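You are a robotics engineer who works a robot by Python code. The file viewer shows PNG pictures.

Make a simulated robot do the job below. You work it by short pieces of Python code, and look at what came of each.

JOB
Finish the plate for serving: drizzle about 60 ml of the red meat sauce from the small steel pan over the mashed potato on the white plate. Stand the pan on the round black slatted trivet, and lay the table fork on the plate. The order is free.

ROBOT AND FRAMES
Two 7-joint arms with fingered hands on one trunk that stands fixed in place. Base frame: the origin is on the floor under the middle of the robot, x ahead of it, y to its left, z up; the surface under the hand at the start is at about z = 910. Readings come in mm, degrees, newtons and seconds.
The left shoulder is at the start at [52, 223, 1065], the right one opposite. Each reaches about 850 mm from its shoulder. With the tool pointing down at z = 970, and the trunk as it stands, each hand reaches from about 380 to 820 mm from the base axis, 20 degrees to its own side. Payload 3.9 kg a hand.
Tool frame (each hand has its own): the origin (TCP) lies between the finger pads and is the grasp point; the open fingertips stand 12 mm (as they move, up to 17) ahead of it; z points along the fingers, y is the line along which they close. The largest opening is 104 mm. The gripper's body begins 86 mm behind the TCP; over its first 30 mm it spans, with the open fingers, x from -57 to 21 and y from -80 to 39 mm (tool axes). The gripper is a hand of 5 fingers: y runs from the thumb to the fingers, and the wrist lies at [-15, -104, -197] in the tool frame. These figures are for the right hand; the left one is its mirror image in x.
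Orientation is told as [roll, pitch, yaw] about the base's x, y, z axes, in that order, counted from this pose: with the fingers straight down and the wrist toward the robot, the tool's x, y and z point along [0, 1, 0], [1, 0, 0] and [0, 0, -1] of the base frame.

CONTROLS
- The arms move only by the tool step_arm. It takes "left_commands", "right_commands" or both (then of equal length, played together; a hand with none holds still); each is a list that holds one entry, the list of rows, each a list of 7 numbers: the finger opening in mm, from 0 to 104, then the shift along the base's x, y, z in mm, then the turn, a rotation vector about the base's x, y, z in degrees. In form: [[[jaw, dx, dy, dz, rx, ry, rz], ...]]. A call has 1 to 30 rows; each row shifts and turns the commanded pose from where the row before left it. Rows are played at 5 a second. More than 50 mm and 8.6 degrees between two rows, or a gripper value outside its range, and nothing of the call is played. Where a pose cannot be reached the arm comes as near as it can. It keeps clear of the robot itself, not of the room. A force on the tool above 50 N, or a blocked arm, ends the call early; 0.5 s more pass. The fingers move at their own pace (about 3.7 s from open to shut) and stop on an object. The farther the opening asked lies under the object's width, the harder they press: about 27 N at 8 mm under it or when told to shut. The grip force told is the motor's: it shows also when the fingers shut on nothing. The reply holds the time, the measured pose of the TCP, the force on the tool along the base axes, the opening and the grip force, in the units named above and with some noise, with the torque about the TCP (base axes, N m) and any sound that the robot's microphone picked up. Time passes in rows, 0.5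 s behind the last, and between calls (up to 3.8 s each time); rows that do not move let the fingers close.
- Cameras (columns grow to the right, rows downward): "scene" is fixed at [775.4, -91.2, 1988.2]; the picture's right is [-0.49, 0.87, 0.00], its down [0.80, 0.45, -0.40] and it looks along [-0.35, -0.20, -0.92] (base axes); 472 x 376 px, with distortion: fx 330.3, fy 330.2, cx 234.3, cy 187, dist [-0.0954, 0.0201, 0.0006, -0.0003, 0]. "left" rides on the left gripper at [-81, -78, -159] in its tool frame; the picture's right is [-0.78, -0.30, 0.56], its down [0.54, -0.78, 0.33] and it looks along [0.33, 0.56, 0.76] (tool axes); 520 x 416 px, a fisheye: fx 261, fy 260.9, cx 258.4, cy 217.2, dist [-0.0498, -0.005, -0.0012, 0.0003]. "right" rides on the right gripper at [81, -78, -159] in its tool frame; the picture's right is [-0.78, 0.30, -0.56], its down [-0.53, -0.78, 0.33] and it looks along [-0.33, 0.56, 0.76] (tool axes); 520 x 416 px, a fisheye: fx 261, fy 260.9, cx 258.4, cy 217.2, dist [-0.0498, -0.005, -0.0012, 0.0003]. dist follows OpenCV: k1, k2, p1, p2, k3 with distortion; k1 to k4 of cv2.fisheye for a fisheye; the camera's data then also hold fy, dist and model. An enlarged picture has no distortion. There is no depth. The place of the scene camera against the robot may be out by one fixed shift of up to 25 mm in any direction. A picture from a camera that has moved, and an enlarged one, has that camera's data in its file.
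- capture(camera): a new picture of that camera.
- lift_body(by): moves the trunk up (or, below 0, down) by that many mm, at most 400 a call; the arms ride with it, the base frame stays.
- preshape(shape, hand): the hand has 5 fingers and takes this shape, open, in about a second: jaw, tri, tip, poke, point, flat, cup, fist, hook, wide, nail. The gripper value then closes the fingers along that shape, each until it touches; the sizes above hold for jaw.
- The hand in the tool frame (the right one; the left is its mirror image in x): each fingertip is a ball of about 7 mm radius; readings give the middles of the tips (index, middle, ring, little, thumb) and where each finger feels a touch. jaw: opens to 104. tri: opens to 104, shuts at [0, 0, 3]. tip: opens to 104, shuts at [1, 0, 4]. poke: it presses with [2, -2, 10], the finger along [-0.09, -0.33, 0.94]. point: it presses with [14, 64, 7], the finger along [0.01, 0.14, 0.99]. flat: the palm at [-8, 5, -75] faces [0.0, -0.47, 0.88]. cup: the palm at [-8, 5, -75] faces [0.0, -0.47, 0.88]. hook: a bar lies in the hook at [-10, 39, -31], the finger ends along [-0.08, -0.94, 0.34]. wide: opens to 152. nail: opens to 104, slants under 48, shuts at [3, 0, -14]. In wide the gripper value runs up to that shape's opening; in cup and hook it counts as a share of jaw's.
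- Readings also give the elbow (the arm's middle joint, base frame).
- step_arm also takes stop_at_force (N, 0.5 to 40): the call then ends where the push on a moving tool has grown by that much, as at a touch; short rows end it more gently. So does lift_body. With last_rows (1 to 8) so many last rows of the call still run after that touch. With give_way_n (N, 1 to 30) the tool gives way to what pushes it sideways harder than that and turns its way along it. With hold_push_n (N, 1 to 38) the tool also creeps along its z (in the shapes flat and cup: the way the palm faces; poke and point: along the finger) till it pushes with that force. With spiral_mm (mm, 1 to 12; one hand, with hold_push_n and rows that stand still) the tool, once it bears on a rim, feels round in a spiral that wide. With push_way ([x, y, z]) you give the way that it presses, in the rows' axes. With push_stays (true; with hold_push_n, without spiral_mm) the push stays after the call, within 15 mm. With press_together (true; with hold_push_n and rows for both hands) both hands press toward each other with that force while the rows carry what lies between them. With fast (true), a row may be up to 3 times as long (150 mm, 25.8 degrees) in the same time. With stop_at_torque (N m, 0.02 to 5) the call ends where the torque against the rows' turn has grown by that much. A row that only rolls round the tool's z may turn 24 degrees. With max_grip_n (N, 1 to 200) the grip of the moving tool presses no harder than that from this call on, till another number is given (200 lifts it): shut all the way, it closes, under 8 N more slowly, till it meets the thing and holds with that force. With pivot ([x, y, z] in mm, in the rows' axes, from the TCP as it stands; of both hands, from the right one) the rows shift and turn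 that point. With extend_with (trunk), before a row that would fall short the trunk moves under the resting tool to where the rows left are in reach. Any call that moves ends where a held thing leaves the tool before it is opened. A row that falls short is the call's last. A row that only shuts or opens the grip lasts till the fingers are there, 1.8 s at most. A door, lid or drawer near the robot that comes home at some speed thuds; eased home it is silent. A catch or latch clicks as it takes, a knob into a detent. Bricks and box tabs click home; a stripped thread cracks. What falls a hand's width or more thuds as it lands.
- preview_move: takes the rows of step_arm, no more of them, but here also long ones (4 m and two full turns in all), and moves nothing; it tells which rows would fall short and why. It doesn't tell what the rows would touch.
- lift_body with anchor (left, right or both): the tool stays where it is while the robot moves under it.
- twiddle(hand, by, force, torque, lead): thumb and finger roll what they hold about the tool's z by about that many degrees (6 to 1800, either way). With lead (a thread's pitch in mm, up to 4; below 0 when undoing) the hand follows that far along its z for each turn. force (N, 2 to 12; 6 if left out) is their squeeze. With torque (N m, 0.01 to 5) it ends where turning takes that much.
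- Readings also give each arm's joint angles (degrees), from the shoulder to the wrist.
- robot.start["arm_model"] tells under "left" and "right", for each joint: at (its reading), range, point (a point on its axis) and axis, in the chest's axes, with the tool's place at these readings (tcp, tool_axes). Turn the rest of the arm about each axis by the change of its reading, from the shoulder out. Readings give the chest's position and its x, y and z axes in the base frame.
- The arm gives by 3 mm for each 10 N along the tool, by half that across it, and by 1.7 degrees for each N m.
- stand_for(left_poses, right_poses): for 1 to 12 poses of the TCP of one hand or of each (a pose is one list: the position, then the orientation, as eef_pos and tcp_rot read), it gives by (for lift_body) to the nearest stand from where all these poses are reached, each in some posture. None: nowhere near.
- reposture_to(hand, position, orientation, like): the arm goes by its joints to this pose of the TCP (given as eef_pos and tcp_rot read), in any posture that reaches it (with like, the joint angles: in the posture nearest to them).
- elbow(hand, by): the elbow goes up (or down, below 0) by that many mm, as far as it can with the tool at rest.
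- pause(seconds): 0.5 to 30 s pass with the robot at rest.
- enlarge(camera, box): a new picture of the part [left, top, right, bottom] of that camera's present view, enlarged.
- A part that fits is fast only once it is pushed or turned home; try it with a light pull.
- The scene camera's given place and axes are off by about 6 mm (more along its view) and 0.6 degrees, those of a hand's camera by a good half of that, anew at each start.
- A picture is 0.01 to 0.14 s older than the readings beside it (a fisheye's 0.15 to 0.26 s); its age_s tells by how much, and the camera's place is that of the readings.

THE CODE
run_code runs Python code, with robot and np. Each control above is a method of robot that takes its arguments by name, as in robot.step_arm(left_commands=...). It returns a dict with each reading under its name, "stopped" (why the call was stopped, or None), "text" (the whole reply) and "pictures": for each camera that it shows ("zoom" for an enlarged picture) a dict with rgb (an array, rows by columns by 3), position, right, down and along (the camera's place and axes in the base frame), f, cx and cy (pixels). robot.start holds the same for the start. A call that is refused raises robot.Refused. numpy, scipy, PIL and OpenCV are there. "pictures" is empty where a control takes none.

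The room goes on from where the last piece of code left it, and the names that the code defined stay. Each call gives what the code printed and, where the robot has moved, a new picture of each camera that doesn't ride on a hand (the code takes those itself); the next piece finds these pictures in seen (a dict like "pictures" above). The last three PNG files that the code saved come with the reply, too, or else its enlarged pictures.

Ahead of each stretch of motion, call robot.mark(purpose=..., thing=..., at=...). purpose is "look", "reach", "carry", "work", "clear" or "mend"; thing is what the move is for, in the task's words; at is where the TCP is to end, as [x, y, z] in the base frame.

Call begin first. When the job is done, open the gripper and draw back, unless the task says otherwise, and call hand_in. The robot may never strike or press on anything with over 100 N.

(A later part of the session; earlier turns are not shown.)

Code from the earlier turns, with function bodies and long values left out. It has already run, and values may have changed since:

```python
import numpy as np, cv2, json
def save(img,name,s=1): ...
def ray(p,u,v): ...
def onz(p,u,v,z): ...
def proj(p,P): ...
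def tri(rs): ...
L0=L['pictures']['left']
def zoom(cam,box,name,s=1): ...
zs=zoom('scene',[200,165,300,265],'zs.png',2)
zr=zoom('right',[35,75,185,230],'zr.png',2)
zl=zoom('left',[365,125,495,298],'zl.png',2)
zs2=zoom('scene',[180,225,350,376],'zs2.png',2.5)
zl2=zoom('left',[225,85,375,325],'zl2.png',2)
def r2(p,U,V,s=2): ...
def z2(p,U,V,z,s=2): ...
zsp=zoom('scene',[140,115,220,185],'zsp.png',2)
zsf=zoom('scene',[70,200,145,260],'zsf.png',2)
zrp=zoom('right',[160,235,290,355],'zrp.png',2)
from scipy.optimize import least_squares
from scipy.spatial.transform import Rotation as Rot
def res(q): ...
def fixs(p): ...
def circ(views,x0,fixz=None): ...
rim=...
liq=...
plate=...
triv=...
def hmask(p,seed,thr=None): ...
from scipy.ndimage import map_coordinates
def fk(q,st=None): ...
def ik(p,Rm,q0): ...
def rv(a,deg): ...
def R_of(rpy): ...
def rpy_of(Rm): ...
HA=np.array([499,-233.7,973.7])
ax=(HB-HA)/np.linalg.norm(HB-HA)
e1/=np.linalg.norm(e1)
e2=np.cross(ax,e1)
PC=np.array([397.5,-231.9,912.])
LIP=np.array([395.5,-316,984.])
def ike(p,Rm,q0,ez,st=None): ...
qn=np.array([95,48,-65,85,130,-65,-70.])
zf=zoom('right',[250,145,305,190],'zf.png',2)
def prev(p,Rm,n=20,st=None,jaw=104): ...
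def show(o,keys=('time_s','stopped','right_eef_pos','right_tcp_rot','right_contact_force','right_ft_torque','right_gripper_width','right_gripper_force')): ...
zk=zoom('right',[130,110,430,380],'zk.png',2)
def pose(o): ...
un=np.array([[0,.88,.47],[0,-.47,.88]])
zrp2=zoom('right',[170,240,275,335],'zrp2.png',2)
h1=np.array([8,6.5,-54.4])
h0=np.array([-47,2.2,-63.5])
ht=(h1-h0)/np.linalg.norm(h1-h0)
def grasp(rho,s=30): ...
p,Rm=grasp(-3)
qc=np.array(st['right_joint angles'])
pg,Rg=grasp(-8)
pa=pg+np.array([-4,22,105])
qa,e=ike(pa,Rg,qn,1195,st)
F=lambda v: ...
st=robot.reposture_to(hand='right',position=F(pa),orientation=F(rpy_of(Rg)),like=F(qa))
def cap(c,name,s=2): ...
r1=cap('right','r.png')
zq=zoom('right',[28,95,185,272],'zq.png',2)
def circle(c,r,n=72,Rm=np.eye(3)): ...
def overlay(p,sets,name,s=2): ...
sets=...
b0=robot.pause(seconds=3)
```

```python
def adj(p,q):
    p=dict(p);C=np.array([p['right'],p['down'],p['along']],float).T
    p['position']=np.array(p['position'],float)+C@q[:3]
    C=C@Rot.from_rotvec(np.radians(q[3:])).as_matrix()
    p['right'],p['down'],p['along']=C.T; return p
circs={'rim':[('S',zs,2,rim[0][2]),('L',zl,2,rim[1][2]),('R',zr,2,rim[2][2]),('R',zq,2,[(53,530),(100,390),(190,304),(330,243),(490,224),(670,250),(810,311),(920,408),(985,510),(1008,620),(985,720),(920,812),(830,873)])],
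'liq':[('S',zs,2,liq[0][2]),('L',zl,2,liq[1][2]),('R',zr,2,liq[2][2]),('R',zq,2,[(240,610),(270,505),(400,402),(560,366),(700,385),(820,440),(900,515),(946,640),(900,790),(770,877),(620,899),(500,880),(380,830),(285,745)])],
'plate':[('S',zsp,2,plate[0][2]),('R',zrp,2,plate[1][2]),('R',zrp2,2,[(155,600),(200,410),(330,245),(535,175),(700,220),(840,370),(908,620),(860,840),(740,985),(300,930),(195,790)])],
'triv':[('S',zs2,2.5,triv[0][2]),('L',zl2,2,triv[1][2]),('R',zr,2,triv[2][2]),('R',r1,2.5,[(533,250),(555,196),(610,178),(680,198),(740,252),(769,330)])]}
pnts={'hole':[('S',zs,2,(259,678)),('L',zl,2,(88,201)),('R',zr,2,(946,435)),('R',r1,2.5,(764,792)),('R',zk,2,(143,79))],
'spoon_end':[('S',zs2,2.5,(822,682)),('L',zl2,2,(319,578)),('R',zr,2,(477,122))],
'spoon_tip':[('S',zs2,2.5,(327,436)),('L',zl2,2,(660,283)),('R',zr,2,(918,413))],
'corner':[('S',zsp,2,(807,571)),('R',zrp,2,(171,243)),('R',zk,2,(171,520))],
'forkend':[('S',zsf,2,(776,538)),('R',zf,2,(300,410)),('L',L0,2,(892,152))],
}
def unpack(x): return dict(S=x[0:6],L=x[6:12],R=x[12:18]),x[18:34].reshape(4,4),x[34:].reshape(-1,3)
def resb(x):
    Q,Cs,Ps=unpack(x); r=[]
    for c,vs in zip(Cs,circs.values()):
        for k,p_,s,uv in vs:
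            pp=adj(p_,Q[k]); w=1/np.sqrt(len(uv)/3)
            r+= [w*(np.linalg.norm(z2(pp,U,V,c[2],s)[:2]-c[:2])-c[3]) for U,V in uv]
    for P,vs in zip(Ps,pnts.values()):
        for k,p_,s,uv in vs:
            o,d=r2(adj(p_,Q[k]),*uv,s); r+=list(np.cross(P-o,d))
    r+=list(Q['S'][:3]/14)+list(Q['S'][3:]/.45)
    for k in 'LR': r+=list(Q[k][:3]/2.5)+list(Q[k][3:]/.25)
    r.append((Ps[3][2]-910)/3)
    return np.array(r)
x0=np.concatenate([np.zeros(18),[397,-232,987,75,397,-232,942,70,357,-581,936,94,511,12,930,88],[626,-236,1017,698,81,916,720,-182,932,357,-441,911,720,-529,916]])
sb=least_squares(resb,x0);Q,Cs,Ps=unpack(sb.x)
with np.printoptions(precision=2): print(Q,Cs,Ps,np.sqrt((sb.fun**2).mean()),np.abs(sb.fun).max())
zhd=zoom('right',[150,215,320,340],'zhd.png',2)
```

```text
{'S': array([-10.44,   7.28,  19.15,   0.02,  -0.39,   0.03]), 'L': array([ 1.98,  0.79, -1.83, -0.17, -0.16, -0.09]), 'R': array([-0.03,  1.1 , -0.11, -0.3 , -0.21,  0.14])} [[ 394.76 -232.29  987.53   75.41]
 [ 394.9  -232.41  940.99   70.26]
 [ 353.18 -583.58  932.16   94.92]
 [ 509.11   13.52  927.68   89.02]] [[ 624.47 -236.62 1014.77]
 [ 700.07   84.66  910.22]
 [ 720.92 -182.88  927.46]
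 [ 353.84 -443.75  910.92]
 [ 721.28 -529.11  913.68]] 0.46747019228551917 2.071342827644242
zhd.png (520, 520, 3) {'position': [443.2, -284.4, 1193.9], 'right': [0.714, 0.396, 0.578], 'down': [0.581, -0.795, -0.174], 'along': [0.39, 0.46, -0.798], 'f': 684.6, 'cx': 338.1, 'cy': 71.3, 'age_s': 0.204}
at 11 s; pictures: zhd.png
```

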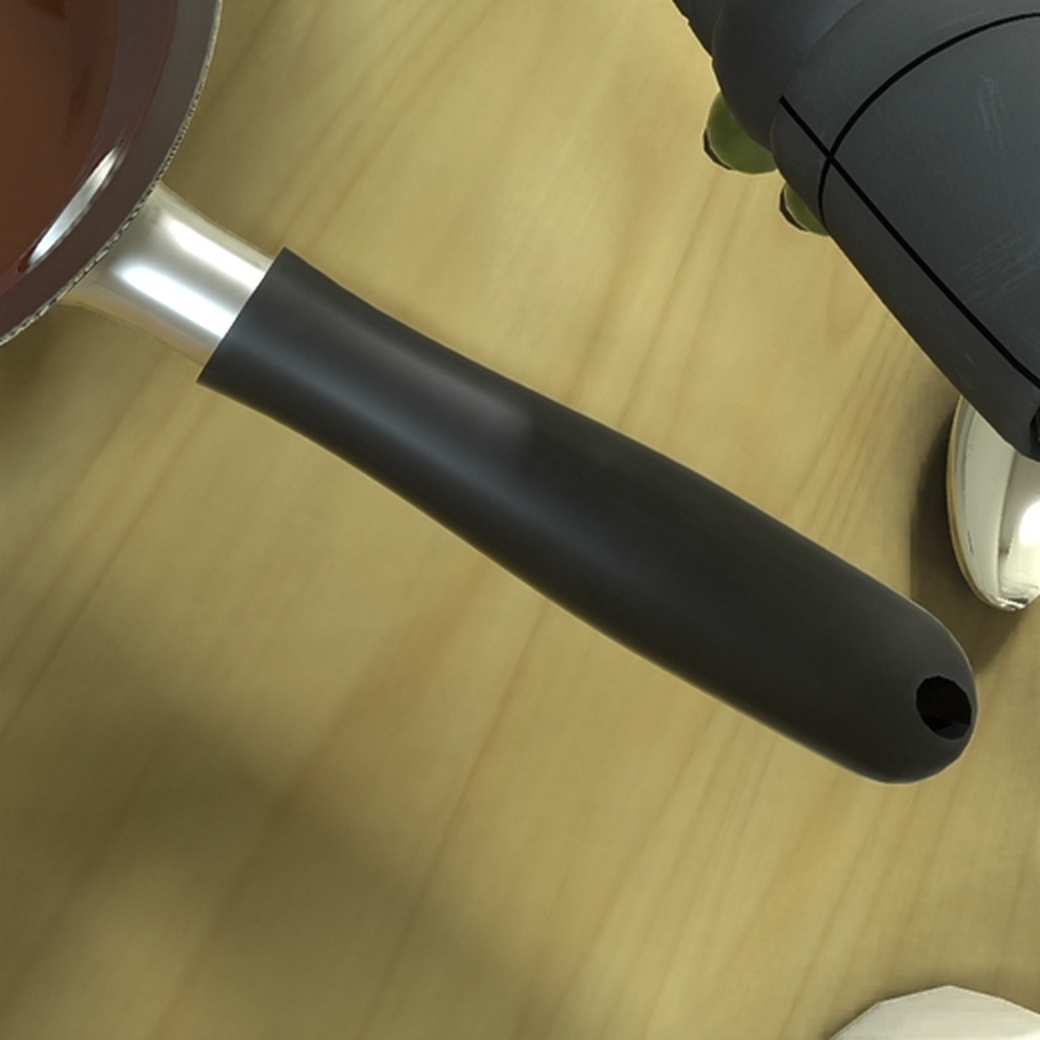

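```python
cS=lambda p:adj(p,Q['S']);cL=lambda p:adj(p,Q['L']);cR=lambda p:adj(p,Q['R'])
views=[(cS(zs),hmask(zs,(330,570),26)),(cL(zl),hmask(zl,(180,320),30)),(cR(zr),hmask(zr,(880,520),36)),(cR(zhd),hmask(zhd,(600,520),32))]
Cc=[]
for sdist in [8,15,30,45,60,75,90,105]:
    C=HA+ax*sdist; rows=[]
    for p_,m in views:
        v=C-np.array(p_['position']); n=np.cross(ax,v); n/=np.linalg.norm(n)
        t=np.arange(-22,22,.1); uv=(proj(p_,C+t[:,None]*n)+.5)*2-.5
        ins=map_coordinates(m,[uv[:,1],uv[:,0]],order=1)>.5
        a_,b_=t[ins].min(),t[ins].max(); rows.append((n@e1,n@e2,(a_+b_)/2,(b_-a_)/2))
    rows=np.array(rows); c=np.linalg.lstsq(rows[:,:2],rows[:,2],rcond=None)[0]
    Cc.append(C+c[0]*e1+c[1]*e2); print(sdist,Cc[-1],'w',rows[:,3]*2,'res',rows[:,:2]@c-rows[:,2])
for uv in [(170,830),(200,866),(240,897),(290,920),(340,931),(450,935),(110,725)]:
    P=z2(cR(zq),*uv,987); d=P[:2]-Cs[0,:2]; P2=z2(cR(zq),*uv,983); print(P,round(np.linalg.norm(d),1),round(np.degrees(np.arctan2(d[1],d[0])),1),round(np.linalg.norm(P2[:2]-Cs[0,:2]),1))
for uv in [(430,101),(400,117),(383,130),(372,145),(365,165),(363,200)]:
    P=z2(cS(zs),*uv,987); d=P[:2]-Cs[0,:2]; P2=z2(cS(zs),*uv,983); print('S',P,round(np.linalg.norm(d),1),round(np.degrees(np.arctan2(d[1],d[0])),1),round(np.linalg.norm(P2[:2]-Cs[0,:2]),1))
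```

```text
8 [ 506.8 -234.7  975.3] w [24.  22.1 22.4 22.9] res [ 0.3 -0.3 -0.2  0.1]
15 [ 513.7 -234.8  976.9] w [23.2 21.8 22.3 22.6] res [ 0.4 -0.3 -0.2  0.1]
30 [ 528.2 -235.1  980.6] w [23.8 22.7 23.5 23.6] res [ 0.3 -0.3 -0.2  0.2]
45 [ 542.7 -235.4  984.5] w [25.7 24.9 25.5 25.7] res [ 0.5 -0.4 -0.3  0.2]
60 [ 557.3 -235.7  988. ] w [28.2 27.2 27.7 28. ] res [ 0.5 -0.4 -0.2  0.2]
75 [ 571.8 -236.   991.7] w [29.7 28.9 29.4 29.9] res [ 0.6 -0.5 -0.2  0.1]
90 [ 586.3 -236.2  995.7] w [30.1 29.  29.6 30.1] res [ 0.6 -0.5 -0.3  0.3]
105 [ 600.9 -236.6  999.1] w [30.  29.1 29.8 30.1] res [ 0.6 -0.6 -0.3  0.2]
[ 375.8 -310.6  987. ] 80.5 -103.6 81.3
[ 382.1 -313.6  987. ] 82.2 -98.8 83.0
[ 389.  -315.4  987. ] 83.3 -94.0 84.0
[ 396.1 -315.8  987. ] 83.5 -89.1 84.1
[ 402.3 -314.6  987. ] 82.6 -84.8 83.1
[ 414.8 -308.9  987. ] 79.2 -75.4 79.5
[ 360.2 -300.7  987. ] 76.6 -116.8 77.7
S [ 364.  -303.5  987. ] 77.6 -113.4 79.0
S [ 377.2 -311.3  987. ] 80.9 -102.6 82.1
S [ 386.3 -314.7  987. ] 82.9 -95.9 83.9
S [ 394.9 -315.4  987. ] 83.1 -89.9 84.0
S [ 404.7 -313.4  987. ] 81.7 -83.0 82.4
S [ 419.5 -306.1  987. ] 77.9 -71.5 78.2
at 11 s; pictures: none, as the robot has not moved
```

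```python
HA=np.array([499,-234.5,973.1]);HB=np.array([600.9,-236.6,999.2]);ax=(HB-HA)/np.linalg.norm(HB-HA)
e1=np.cross([0,0,1],ax);e1/=np.linalg.norm(e1);e2=np.cross(ax,e1)
pg,Rg=grasp(-8,25); nb=Rg@un[1]
print(pg,rpy_of(Rg),nb,'thumb r',[np.linalg.norm((pg+Rg@t)[:2]-Cs[0,:2]) for t in ([49,49,-43],[44,35,-54],[32,6,-77])])
def rows_to(p0,R0_,p1,R1_,n,jaw,ease=True):
    s=np.linspace(0,1,n+1)
    if ease: s=s*s*(3-2*s)
    d=np.array(p1)-p0; r=np.degrees(Rot.from_matrix(R1_@R0_.T).as_rotvec())
    return [[float(jaw),*F(d*k),*F(r*k)] for k in np.diff(s)]
robot.mark(purpose='reach',thing='small steel pan',at=F(pg))
st=robot.lift_body(by=-50); show(st)
p0,R0_=pose(st)
cmdp=pg-nb*11;cmdR=Rg
st=robot.step_arm(right_commands=[rows_to(p0,R0_,cmdp,Rg,8,104)],stop_at_force=4); show(st); print(cmdp)
za=zoom('right',[150,150,400,400],'za.png',2); zb=zoom('left',[340,110,470,260],'zb.png',2)
```

```text
[ 535.8 -248.7  927.2] [-4.5  8.1 91.3] [ 0.1 -0.6 -0.8] thumb r [np.float64(94.81837867278257), np.float64(95.1000942845204), np.float64(102.7036809232866)]
time_s: 11.8
right_eef_pos: [536.4, -225.9, 985.2]
right_tcp_rot: [-5.3, 8.0, 91.3]
right_contact_force: [-0.1, -0.1, -0.4]
right_ft_torque: [-0.01, -0.02, -0.04]
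right_gripper_width: 40.0
right_gripper_force: 0.0
right_shape: hook
right_fingertips: [[8.3, 34.2, -16.0], [-10.6, 36.8, -9.8], [-28.0, 32.2, -14.6], [-46.6, 20.9, -30.4], [48.9, 48.2, -41.5]]
right_joint angles: [87.4, 39.7, -45.5, 81.3, 95.8, -103.7, -50.9]
right_elbow: [312.7, -419.6, 1028.3]
trunk travel left (down, up): [-188.0, 204.0]
chest position: [13.8, -0.8, 1070.8]
chest axes: [[0.9889, 0.0001, -0.1487], [0.0001, 1.0, 0.0013], [0.1487, -0.0013, 0.9889]]
time_s: 14.6
right_eef_pos: [535.8, -244.2, 935.0]
right_tcp_rot: [-4.2, 8.4, 91.4]
right_contact_force: [0.0, 0.4, -0.4]
right_ft_torque: [-0.02, 0.01, -0.02]
right_gripper_width: 40.0
right_gripper_force: 0.0
right_shape: hook
right_fingertips: [[8.3, 34.2, -16.0], [-10.6, 36.8, -9.8], [-28.0, 32.2, -14.6], [-46.6, 20.9, -30.4], [48.9, 48.2, -41.5]]
right_joint angles: [81.3, 42.5, -45.8, 82.9, 94.5, -100.6, -54.6]
right_elbow: [294.3, -432.4, 1004.1]
right joints allow a turn about the tool's z of: [230.0, -110.0]
trunk travel left (down, up): [-188.0, 204.0]
chest position: [15.5, -0.5, 1070.8]
chest axes: [[0.9887, 0.0002, -0.1497], [0.0, 1.0, 0.0015], [0.1497, -0.0014, 0.9887]]
[ 534.9 -242.3  936. ]
za.png (520, 520, 3) {'position': [443.2, -299.4, 1096.0], 'right': [0.721, 0.401, 0.565], 'down': [0.58, -0.796, -0.176], 'along': [0.379, 0.454, -0.806], 'f': 371.7, 'cx': 214.5, 'cy': 118.7, 'age_s': 0.221}
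zb.png (520, 520, 3) {'position': [355.9, -122.8, 1370.6], 'right': [-0.297, -0.775, -0.558], 'down': [-0.778, 0.535, -0.329], 'along': [0.553, 0.337, -0.762], 'f': 553.1, 'cx': -181.0, 'cy': 373.5, 'age_s': 0.248}
at 15 s; pictures: scene, za.png, zb.png
```

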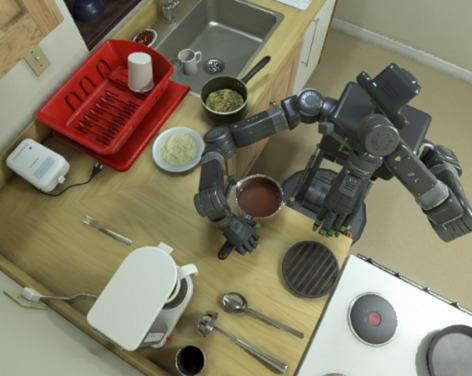

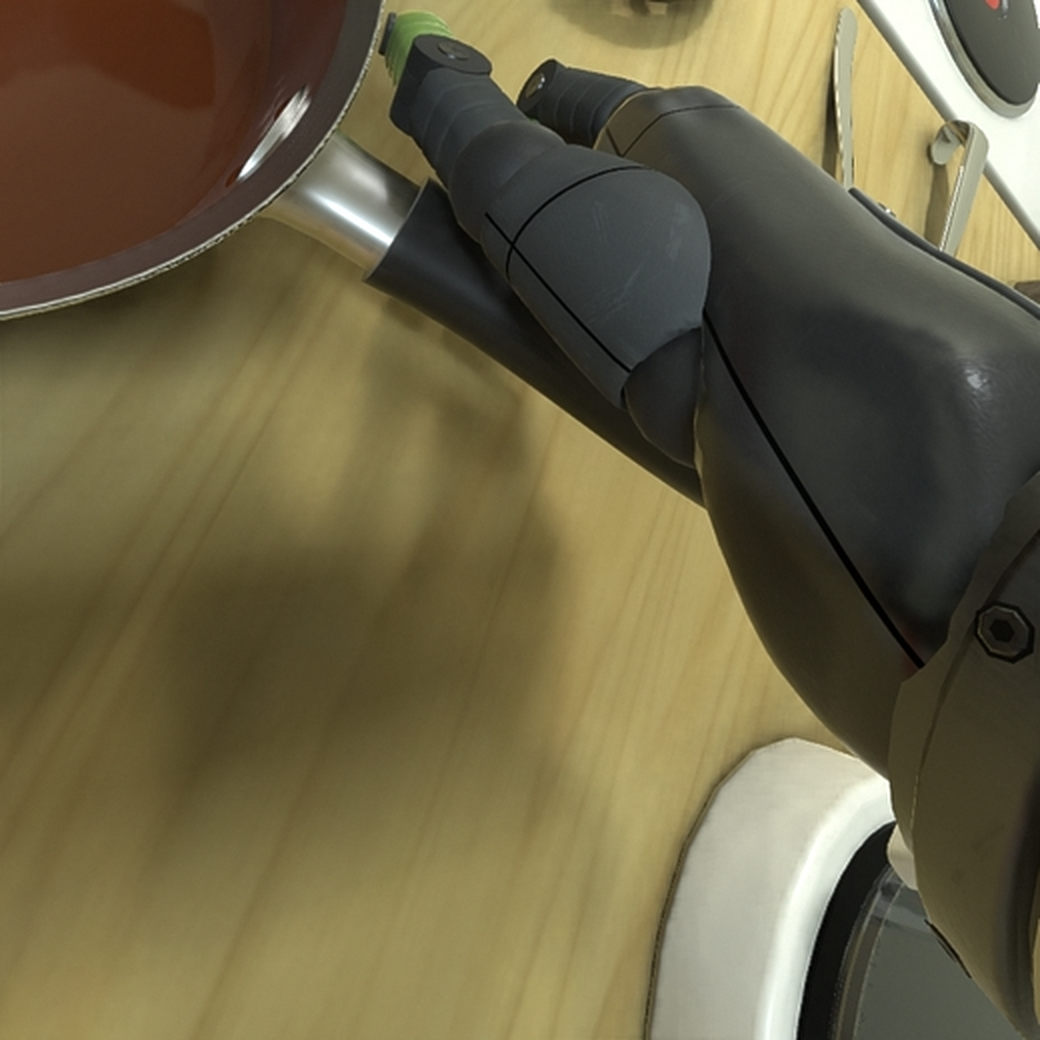

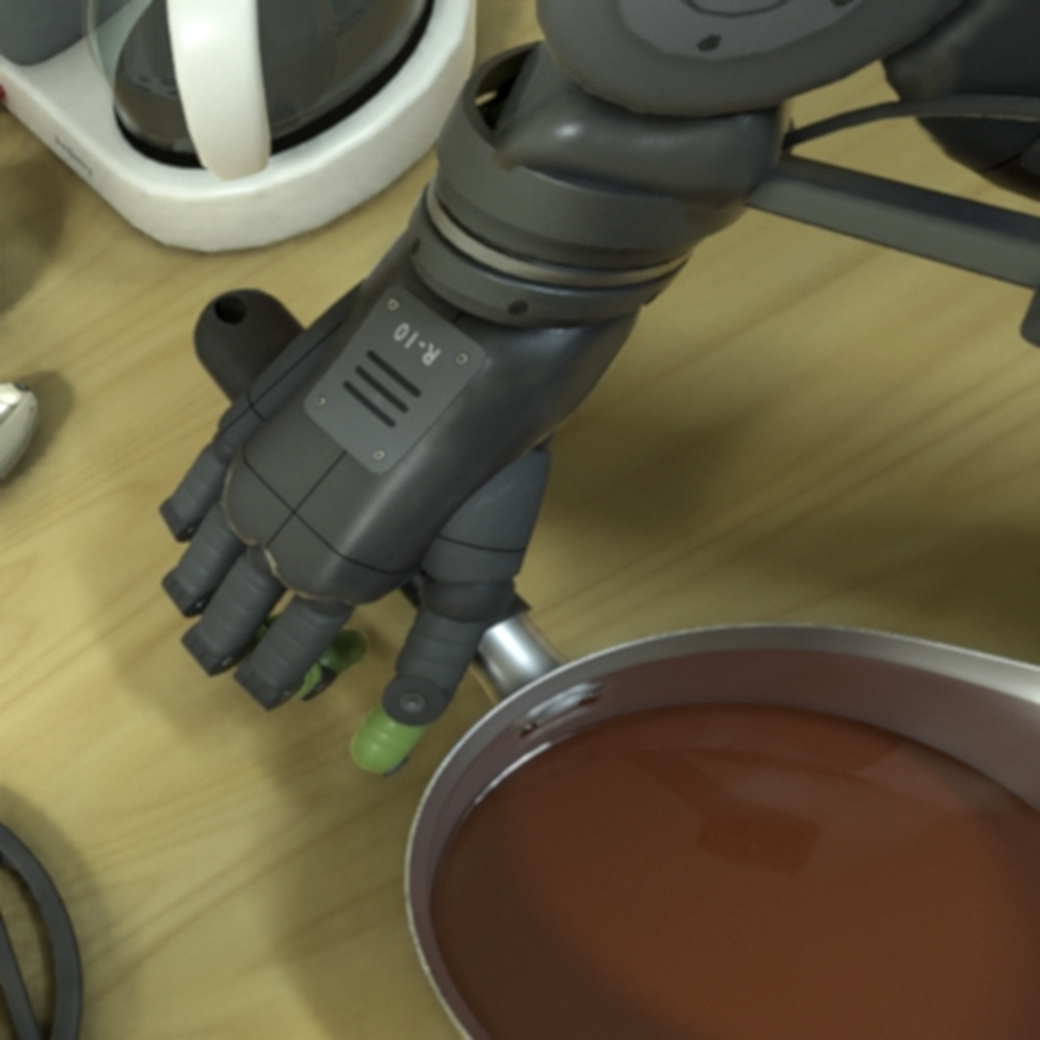

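```python
st=robot.elbow(hand='right',by=140); show(st)
p0,R0_=pose(st)
tgt=pg+nb*1.0
st=robot.step_arm(right_commands=[rows_to(p0,R0_,tgt,Rg,12,104,ease=False)],stop_at_force=1.5); show(st); print(tgt)
za=zoom('right',[150,150,400,400],'za.png',2); zb=zoom('left',[340,110,470,260],'zb.png',2); zc=zoom('scene',[205,195,285,270],'zc.png',2)
```

```text
time_s: 16.4
right_eef_pos: [535.8, -244.0, 935.3]
right_tcp_rot: [-4.3, 8.4, 91.3]
right_contact_force: [0.4, 0.5, 0.0]
right_ft_torque: [0.0, 0.01, 0.02]
right_gripper_width: 40.0
right_gripper_force: 0.0
right_shape: hook
right_fingertips: [[8.3, 34.2, -16.0], [-10.6, 36.8, -9.8], [-28.0, 32.2, -14.6], [-46.6, 20.9, -30.4], [48.9, 48.2, -41.5]]
right_joint angles: [119.7, 49.0, -107.9, 82.9, 127.3, -73.0, -65.0]
right_elbow: [268.4, -458.4, 1142.2]
trunk travel left (down, up): [-188.0, 204.0]
chest position: [15.3, -0.3, 1070.5]
chest axes: [[0.9887, 0.0002, -0.1497], [0.0, 1.0, 0.0013], [0.1497, -0.0013, 0.9887]]
time_s: 18.8
right_eef_pos: [536.1, -243.9, 930.1]
right_tcp_rot: [-4.5, 8.2, 91.5]
right_contact_force: [0.8, 1.1, 0.9]
right_ft_torque: [-0.02, 0.11, -0.09]
right_gripper_width: 40.0
right_gripper_force: 0.1
right_shape: hook
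right_fingertips: [[8.3, 34.2, -16.0], [-10.6, 36.8, -9.8], [-28.0, 32.2, -14.6], [-46.6, 20.9, -30.4], [48.8, 49.2, -40.5]]
right_touch: [-, -, -, -, [34.7, 11.8, -55.0]]
right_joint angles: [119.6, 49.5, -108.7, 83.2, 127.6, -72.1, -65.8]
right_elbow: [264.8, -461.6, 1145.0]
right joints allow a turn about the tool's z of: [230.0, -110.0]
trunk travel left (down, up): [-188.0, 203.0]
chest position: [15.2, -0.2, 1071.1]
chest axes: [[0.9888, 0.0002, -0.1491], [-0.0001, 1.0, 0.0013], [0.1491, -0.0012, 0.9888]]
stopped in row 9 (right hand): the force on the tool changed by as much as was asked; the commanded pose now lies on the row's line, as far along as the tool got
[ 535.9 -249.3  926.4]
za.png (520, 520, 3) {'position': [443.9, -302.6, 1091.3], 'right': [0.719, 0.398, 0.569], 'down': [0.579, -0.796, -0.175], 'along': [0.384, 0.456, -0.803], 'f': 371.7, 'cx': 214.5, 'cy': 118.7, 'age_s': 0.206}
zb.png (520, 520, 3) {'position': [356.1, -122.6, 1370.5], 'right': [-0.297, -0.775, -0.558], 'down': [-0.778, 0.535, -0.328], 'along': [0.553, 0.336, -0.762], 'f': 553.1, 'cx': -181.0, 'cy': 373.5, 'age_s': 0.233}
zc.png (376, 472, 3) {'position': [775.4, -91.2, 1988.2], 'right': [-0.489, 0.872, 0.0], 'down': [0.799, 0.447, -0.402], 'along': [-0.351, -0.196, -0.916], 'f': 1643.5, 'cx': 182.2, 'cy': -40.0, 'age_s': 0.044}
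at 19 s; pictures: scene, za.png, zb.png, zc.png
```

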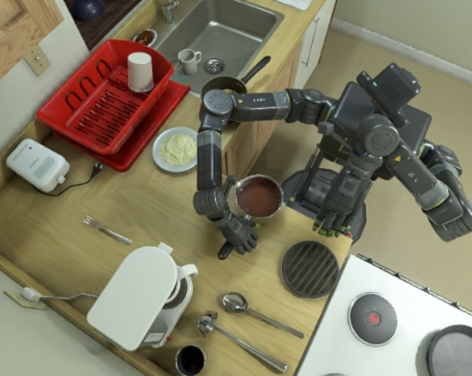

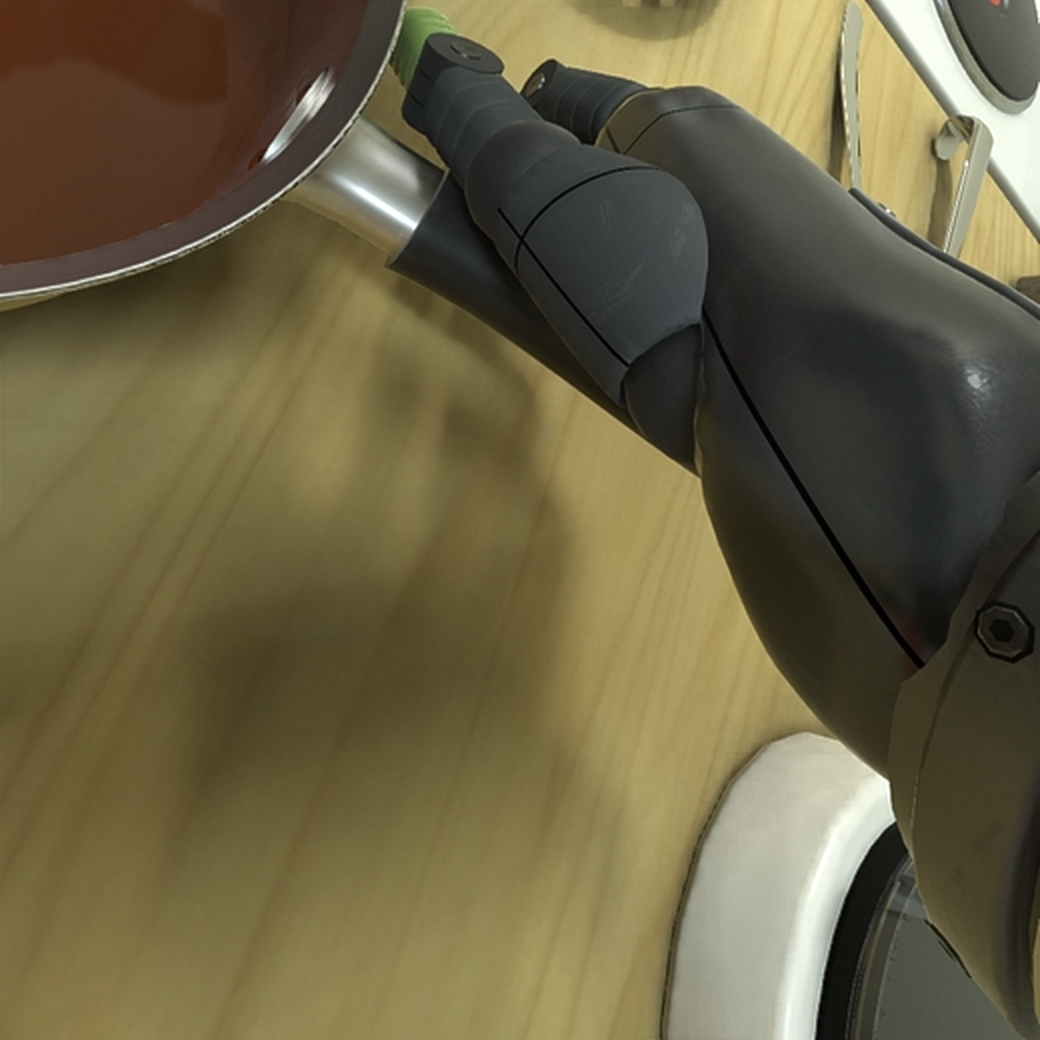

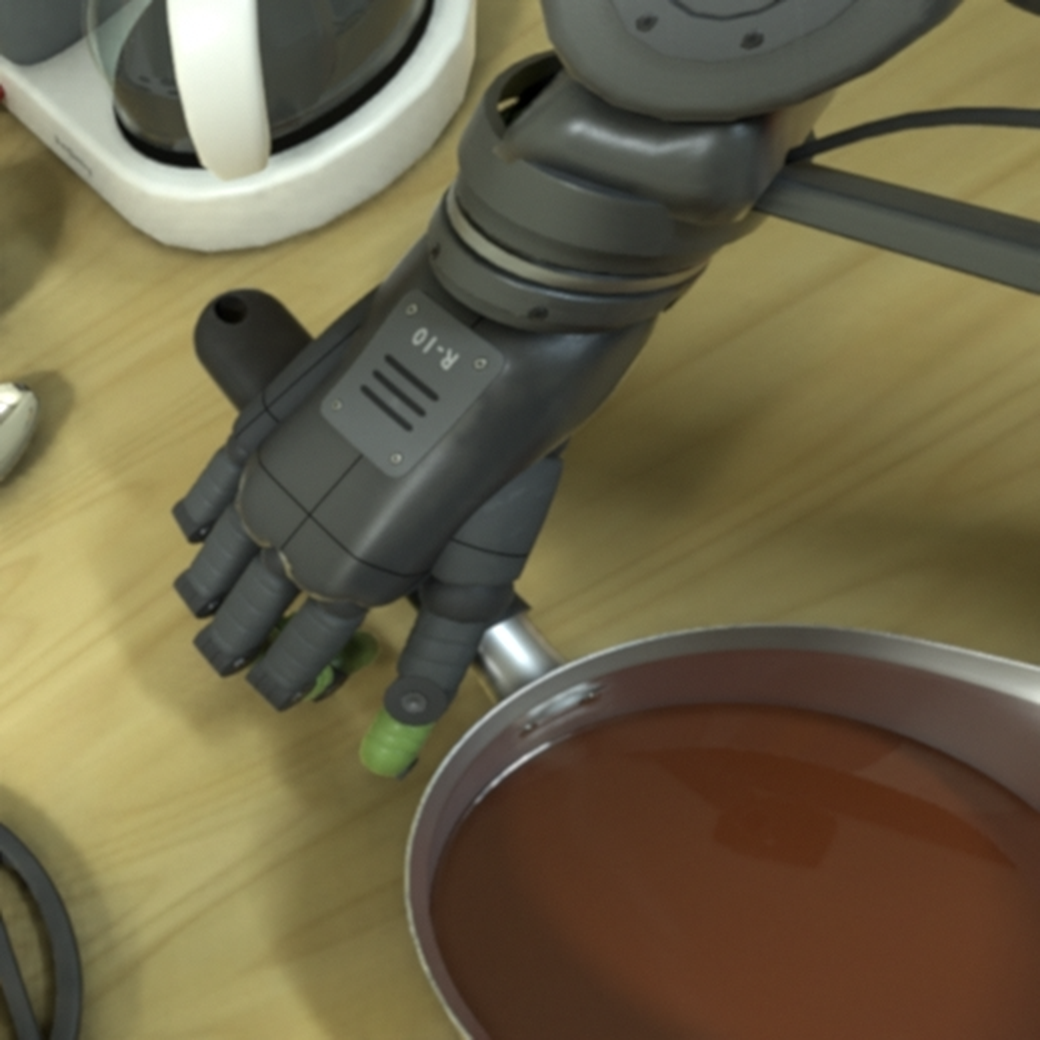

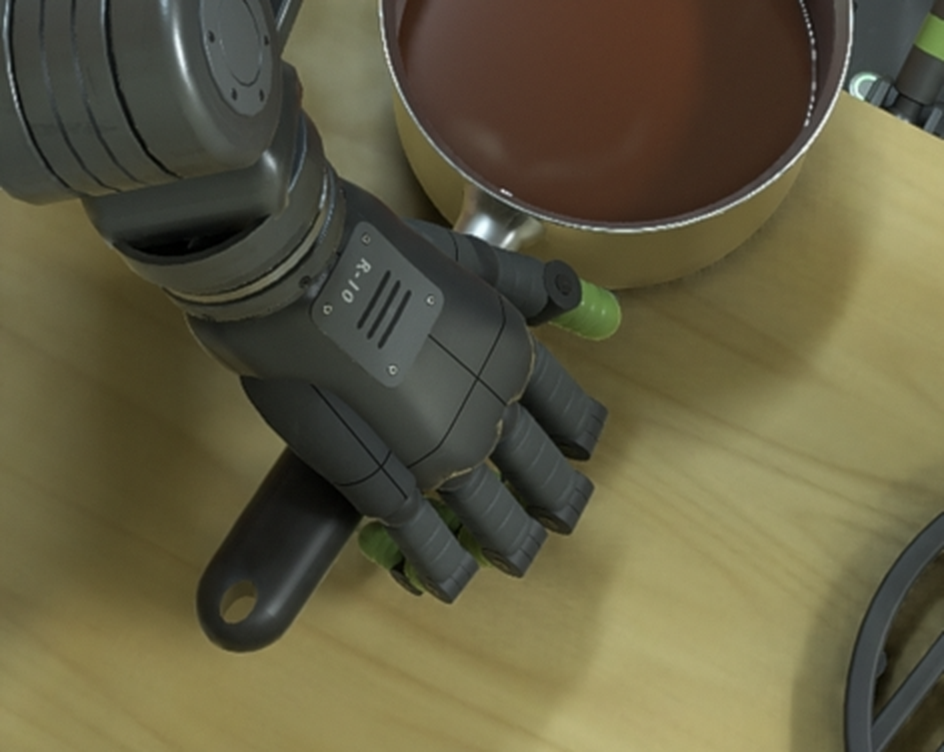

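```python
rows=[[float(j),*F(nb*0.4),0,0,0] for j in np.linspace(95,60,6)]
st=robot.step_arm(right_commands=[rows]); show(st)
def inpalm(t): t=np.array(t,float); return np.array([t[0],*(un@(t-[-8,5,-75]))])
print([inpalm(t) for t in st['right_fingertips']])
p0,R0_=pose(st); print([inpalm(R0_.T@(HA+ax*s-p0)) for s in (0,25,44,62,80)])
```

```text
time_s: 20.7
right_eef_pos: [536.4, -245.7, 929.2]
right_tcp_rot: [-4.4, 8.2, 91.3]
right_contact_force: [-1.1, 2.5, 2.9]
right_ft_torque: [-0.09, 0.09, -0.06]
right_gripper_width: 23.0
right_gripper_force: 0.1
right_shape: hook
right_fingertips: [[8.2, 14.5, -29.9], [-9.4, 14.4, -24.7], [-26.9, 10.5, -31.0], [-44.9, 5.6, -43.3], [49.0, 49.5, -41.4]]
right_touch: [-, -, -, -, [35.9, 13.1, -56.0]]
right_joint angles: [119.5, 49.5, -108.7, 83.0, 127.6, -72.2, -65.9]
right_elbow: [267.6, -461.6, 1138.6]
right joints allow a turn about the tool's z of: [230.0, -110.0]
trunk travel left (down, up): [-188.0, 203.0]
chest position: [14.6, -0.6, 1071.0]
chest axes: [[0.9889, 0.0001, -0.1488], [0.0, 1.0, 0.001], [0.1488, -0.001, 0.9889]]
[array([ 8.2, 29.6, 35.2]), array([-9.4, 31.9, 39.8]), array([-26.9,  25.5,  36.1]), array([-44.9,  15.4,  27.6]), array([49. , 55. ,  8.7])]
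[array([33.6, 13.3, 23.6]), array([ 9. ,  9.7, 20.8]), array([-9.7,  6.9, 18.8]), array([-27.4,   4.3,  16.8]), array([-45.1,   1.7,  14.9])]
at 21 s; pictures: scene
```

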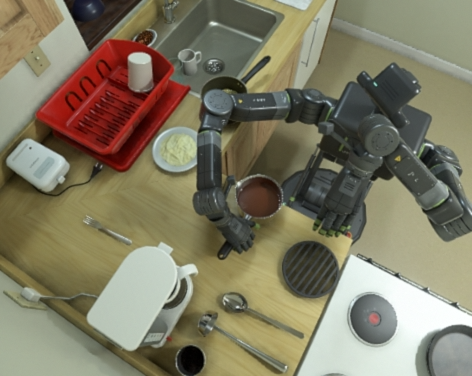

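```python
ub=Rg@un[0]
p0,R0_=pose(st)
d=-ub*21+ax*2
robot.mark(purpose='reach',thing='small steel pan',at=F(p0+d-nb*2))
rows=[[85.,*F(-nb*1.5),0,0,0],[96.,*F(-nb*1.0),0,0,0]]+[[96.,*F(d*k+nb*k*0.5),0,0,0] for k in (0.03,0.06,0.1,0.14,0.17,0.17,0.15,0.11,0.07)]
st=robot.step_arm(right_commands=[rows]); show(st)
print([inpalm(t) for t in st['right_fingertips']])
p0,R0_=pose(st); print([inpalm(R0_.T@(HA+ax*s-p0)) for s in (0,27,46,64,82)])
za=zoom('right',[150,150,400,400],'za.png',2); zb=zoom('left',[340,110,470,260],'zb.png',2); zc=zoom('scene',[205,195,285,270],'zc.png',2)
```

```text
time_s: 23.4
right_eef_pos: [537.3, -261.8, 943.4]
right_tcp_rot: [-4.6, 8.0, 91.5]
right_contact_force: [0.4, 0.1, -1.0]
right_ft_torque: [-0.06, 0.04, 0.02]
right_gripper_width: 36.8
right_gripper_force: 0.1
right_shape: hook
right_fingertips: [[8.1, 28.8, -18.4], [-10.5, 31.9, -12.1], [-28.5, 26.3, -17.5], [-46.2, 18.0, -32.5], [49.0, 49.5, -41.4]]
right_touch: [-, -, -, [-45.0, 18.0, -37.9], -]
right_joint angles: [120.2, 50.5, -107.5, 81.3, 127.8, -75.3, -67.3]
right_elbow: [261.8, -464.6, 1143.0]
right joints allow a turn about the tool's z of: [230.0, -110.0]
trunk travel left (down, up): [-188.0, 203.0]
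chest position: [14.3, -1.8, 1071.3]
chest axes: [[0.9888, 0.0003, -0.1493], [0.0, 1.0, 0.0016], [0.1493, -0.0016, 0.9888]]
[array([ 8.1, 47.5, 38.6]), array([-10.5,  53.2,  42.7]), array([-28.5,  45.8,  40.6]), array([-46.2,  31.4,  31.3]), array([49. , 55. ,  8.7])]
[array([34.8, 34.8, 25.2]), array([ 8.2, 30.9, 22.4]), array([-10.5,  28.1,  20.4]), array([-28.2,  25.5,  18.5]), array([-45.9,  22.9,  16.7])]
za.png (520, 520, 3) {'position': [443.7, -320.5, 1105.2], 'right': [0.719, 0.399, 0.569], 'down': [0.58, -0.796, -0.175], 'along': [0.383, 0.456, -0.804], 'f': 371.7, 'cx': 214.5, 'cy': 118.7, 'age_s': 0.206}
zb.png (520, 520, 3) {'position': [356.1, -122.7, 1370.5], 'right': [-0.297, -0.775, -0.558], 'down': [-0.778, 0.535, -0.328], 'along': [0.553, 0.337, -0.762], 'f': 553.1, 'cx': -181.0, 'cy': 373.5, 'age_s': 0.233}
zc.png (376, 472, 3) {'position': [775.4, -91.2, 1988.2], 'right': [-0.489, 0.872, 0.0], 'down': [0.799, 0.447, -0.402], 'along': [-0.351, -0.196, -0.916], 'f': 1643.5, 'cx': 182.2, 'cy': -40.0, 'age_s': 0.044}
at 23 s; pictures: scene, za.png, zb.png, zc.png
```

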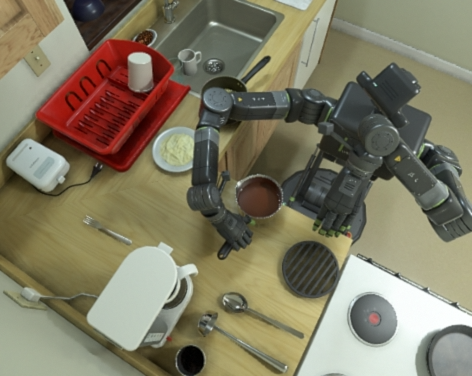

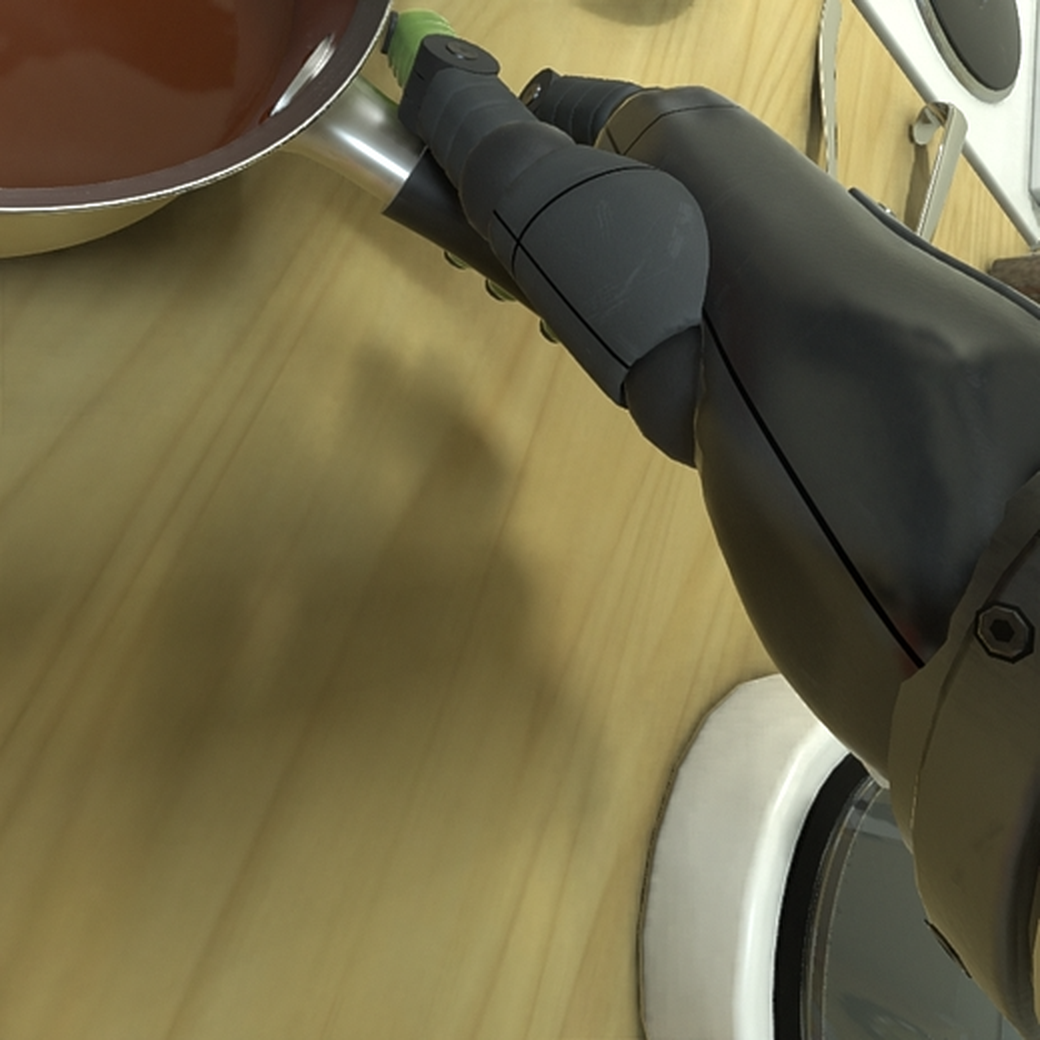

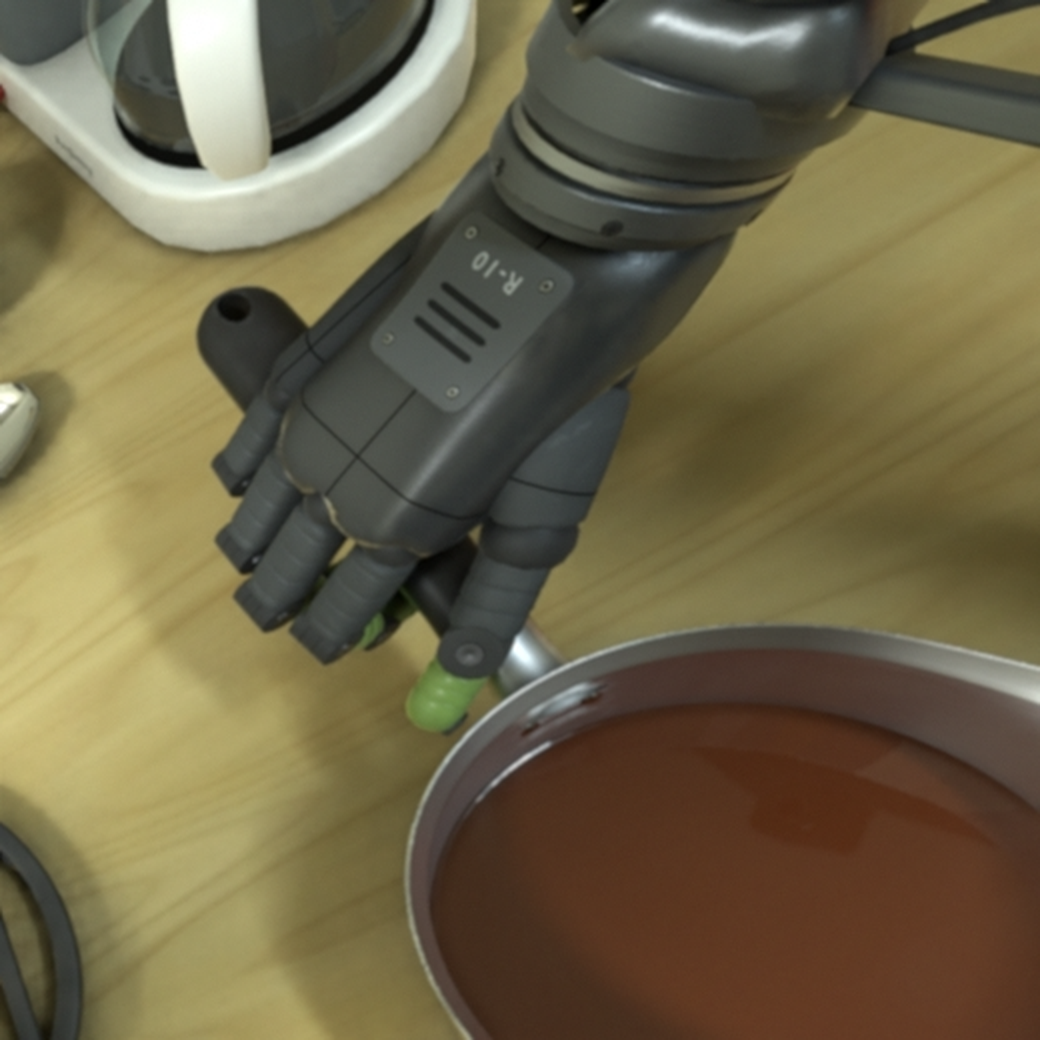

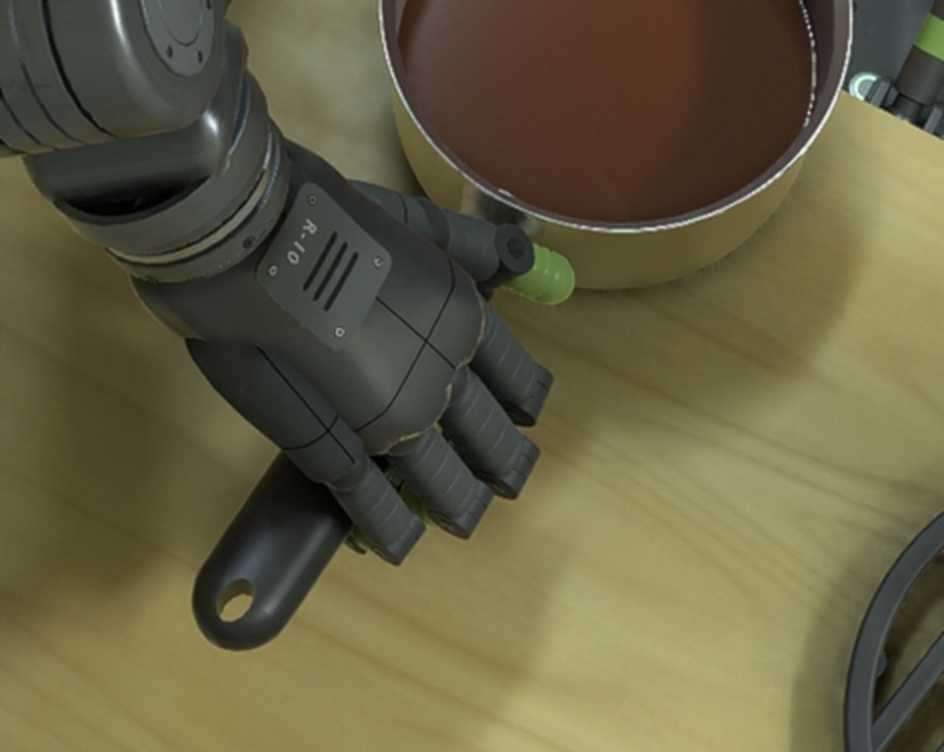

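```python
rows=[[96.,*F(nb*1.2),0,0,0],[92.,*F(nb*1.2),0,0,0],[86.,*F(nb*1.0),0,0,0]]+[[float(j),0,0,0,0,0,0] for j in (78,70,62,54,46,38,25,10,0,0,0,0)]
st=robot.step_arm(right_commands=[rows]); show(st)
print([inpalm(t) for t in st['right_fingertips']])
p0,R0_=pose(st); print([inpalm(R0_.T@(HA+ax*s-p0)) for s in (0,27,46,64,82)])
print(st.get('right_touch'))
za=zoom('right',[150,150,400,400],'za.png',2); zb=zoom('left',[340,110,470,260],'zb.png',2); zc=zoom('scene',[205,195,285,270],'zc.png',2)
```

```text
time_s: 26.9
right_eef_pos: [537.1, -262.7, 941.3]
right_tcp_rot: [-4.1, 7.8, 91.7]
right_contact_force: [-2.9, 0.1, -0.1]
right_mean force: [-1.17, 0.32, -0.05]
right_ft_torque: [0.17, 0.3, 0.15]
right_gripper_width: 16.3
right_gripper_force: 26.9
right_shape: hook
right_fingertips: [[7.4, 4.9, -35.1], [-10.6, 2.7, -37.9], [-27.3, 3.4, -40.9], [-44.9, 3.7, -41.7], [52.2, 49.4, -43.8]]
right_touch: [[8.4, 6.0, -39.7], [-8.9, 3.9, -43.3], [-25.2, 3.3, -46.0], [-49.5, 19.5, -66.9], [38.7, 23.4, -52.2]]
right_joint angles: [119.7, 50.5, -107.4, 80.7, 128.2, -75.6, -68.0]
right_elbow: [261.3, -463.6, 1137.1]
right joints allow a turn about the tool's z of: [230.0, -110.0]
trunk travel left (down, up): [-188.0, 203.0]
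chest position: [13.9, -1.9, 1071.3]
chest axes: [[0.9889, 0.0002, -0.1489], [0.0, 1.0, 0.0017], [0.1489, -0.0017, 0.9889]]
[array([ 7.4, 18.7, 35.2]), array([-10.6,  15.4,  33.7]), array([-27.3,  14.6,  30.8]), array([-44.9,  14.5,  29.9]), array([52.2, 53.7,  6.6])]
[array([34.6, 34.7, 23.2]), array([ 8.1, 30.6, 20.3]), array([-10.6,  27.7,  18.2]), array([-28.2,  25. ,  16.2]), array([-45.9,  22.3,  14.2])]
[[8.4, 6.0, -39.7], [-8.9, 3.9, -43.3], [-25.2, 3.3, -46.0], [-49.5, 19.5, -66.9], [38.7, 23.4, -52.2]]
za.png (520, 520, 3) {'position': [445.6, -323.6, 1102.1], 'right': [0.724, 0.398, 0.563], 'down': [0.581, -0.793, -0.185], 'along': [0.373, 0.461, -0.805], 'f': 371.7, 'cx': 214.5, 'cy': 118.7, 'age_s': 0.221}
zb.png (520, 520, 3) {'position': [355.8, -122.9, 1370.6], 'right': [-0.297, -0.775, -0.558], 'down': [-0.778, 0.535, -0.329], 'along': [0.553, 0.337, -0.762], 'f': 553.1, 'cx': -181.0, 'cy': 373.5, 'age_s': 0.248}
zc.png (376, 472, 3) {'position': [775.4, -91.2, 1988.2], 'right': [-0.489, 0.872, 0.0], 'down': [0.799, 0.447, -0.402], 'along': [-0.351, -0.196, -0.916], 'f': 1643.5, 'cx': 182.2, 'cy': -40.0, 'age_s': 0.06}
at 27 s; pictures: scene, za.png, zb.png, zc.png
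```

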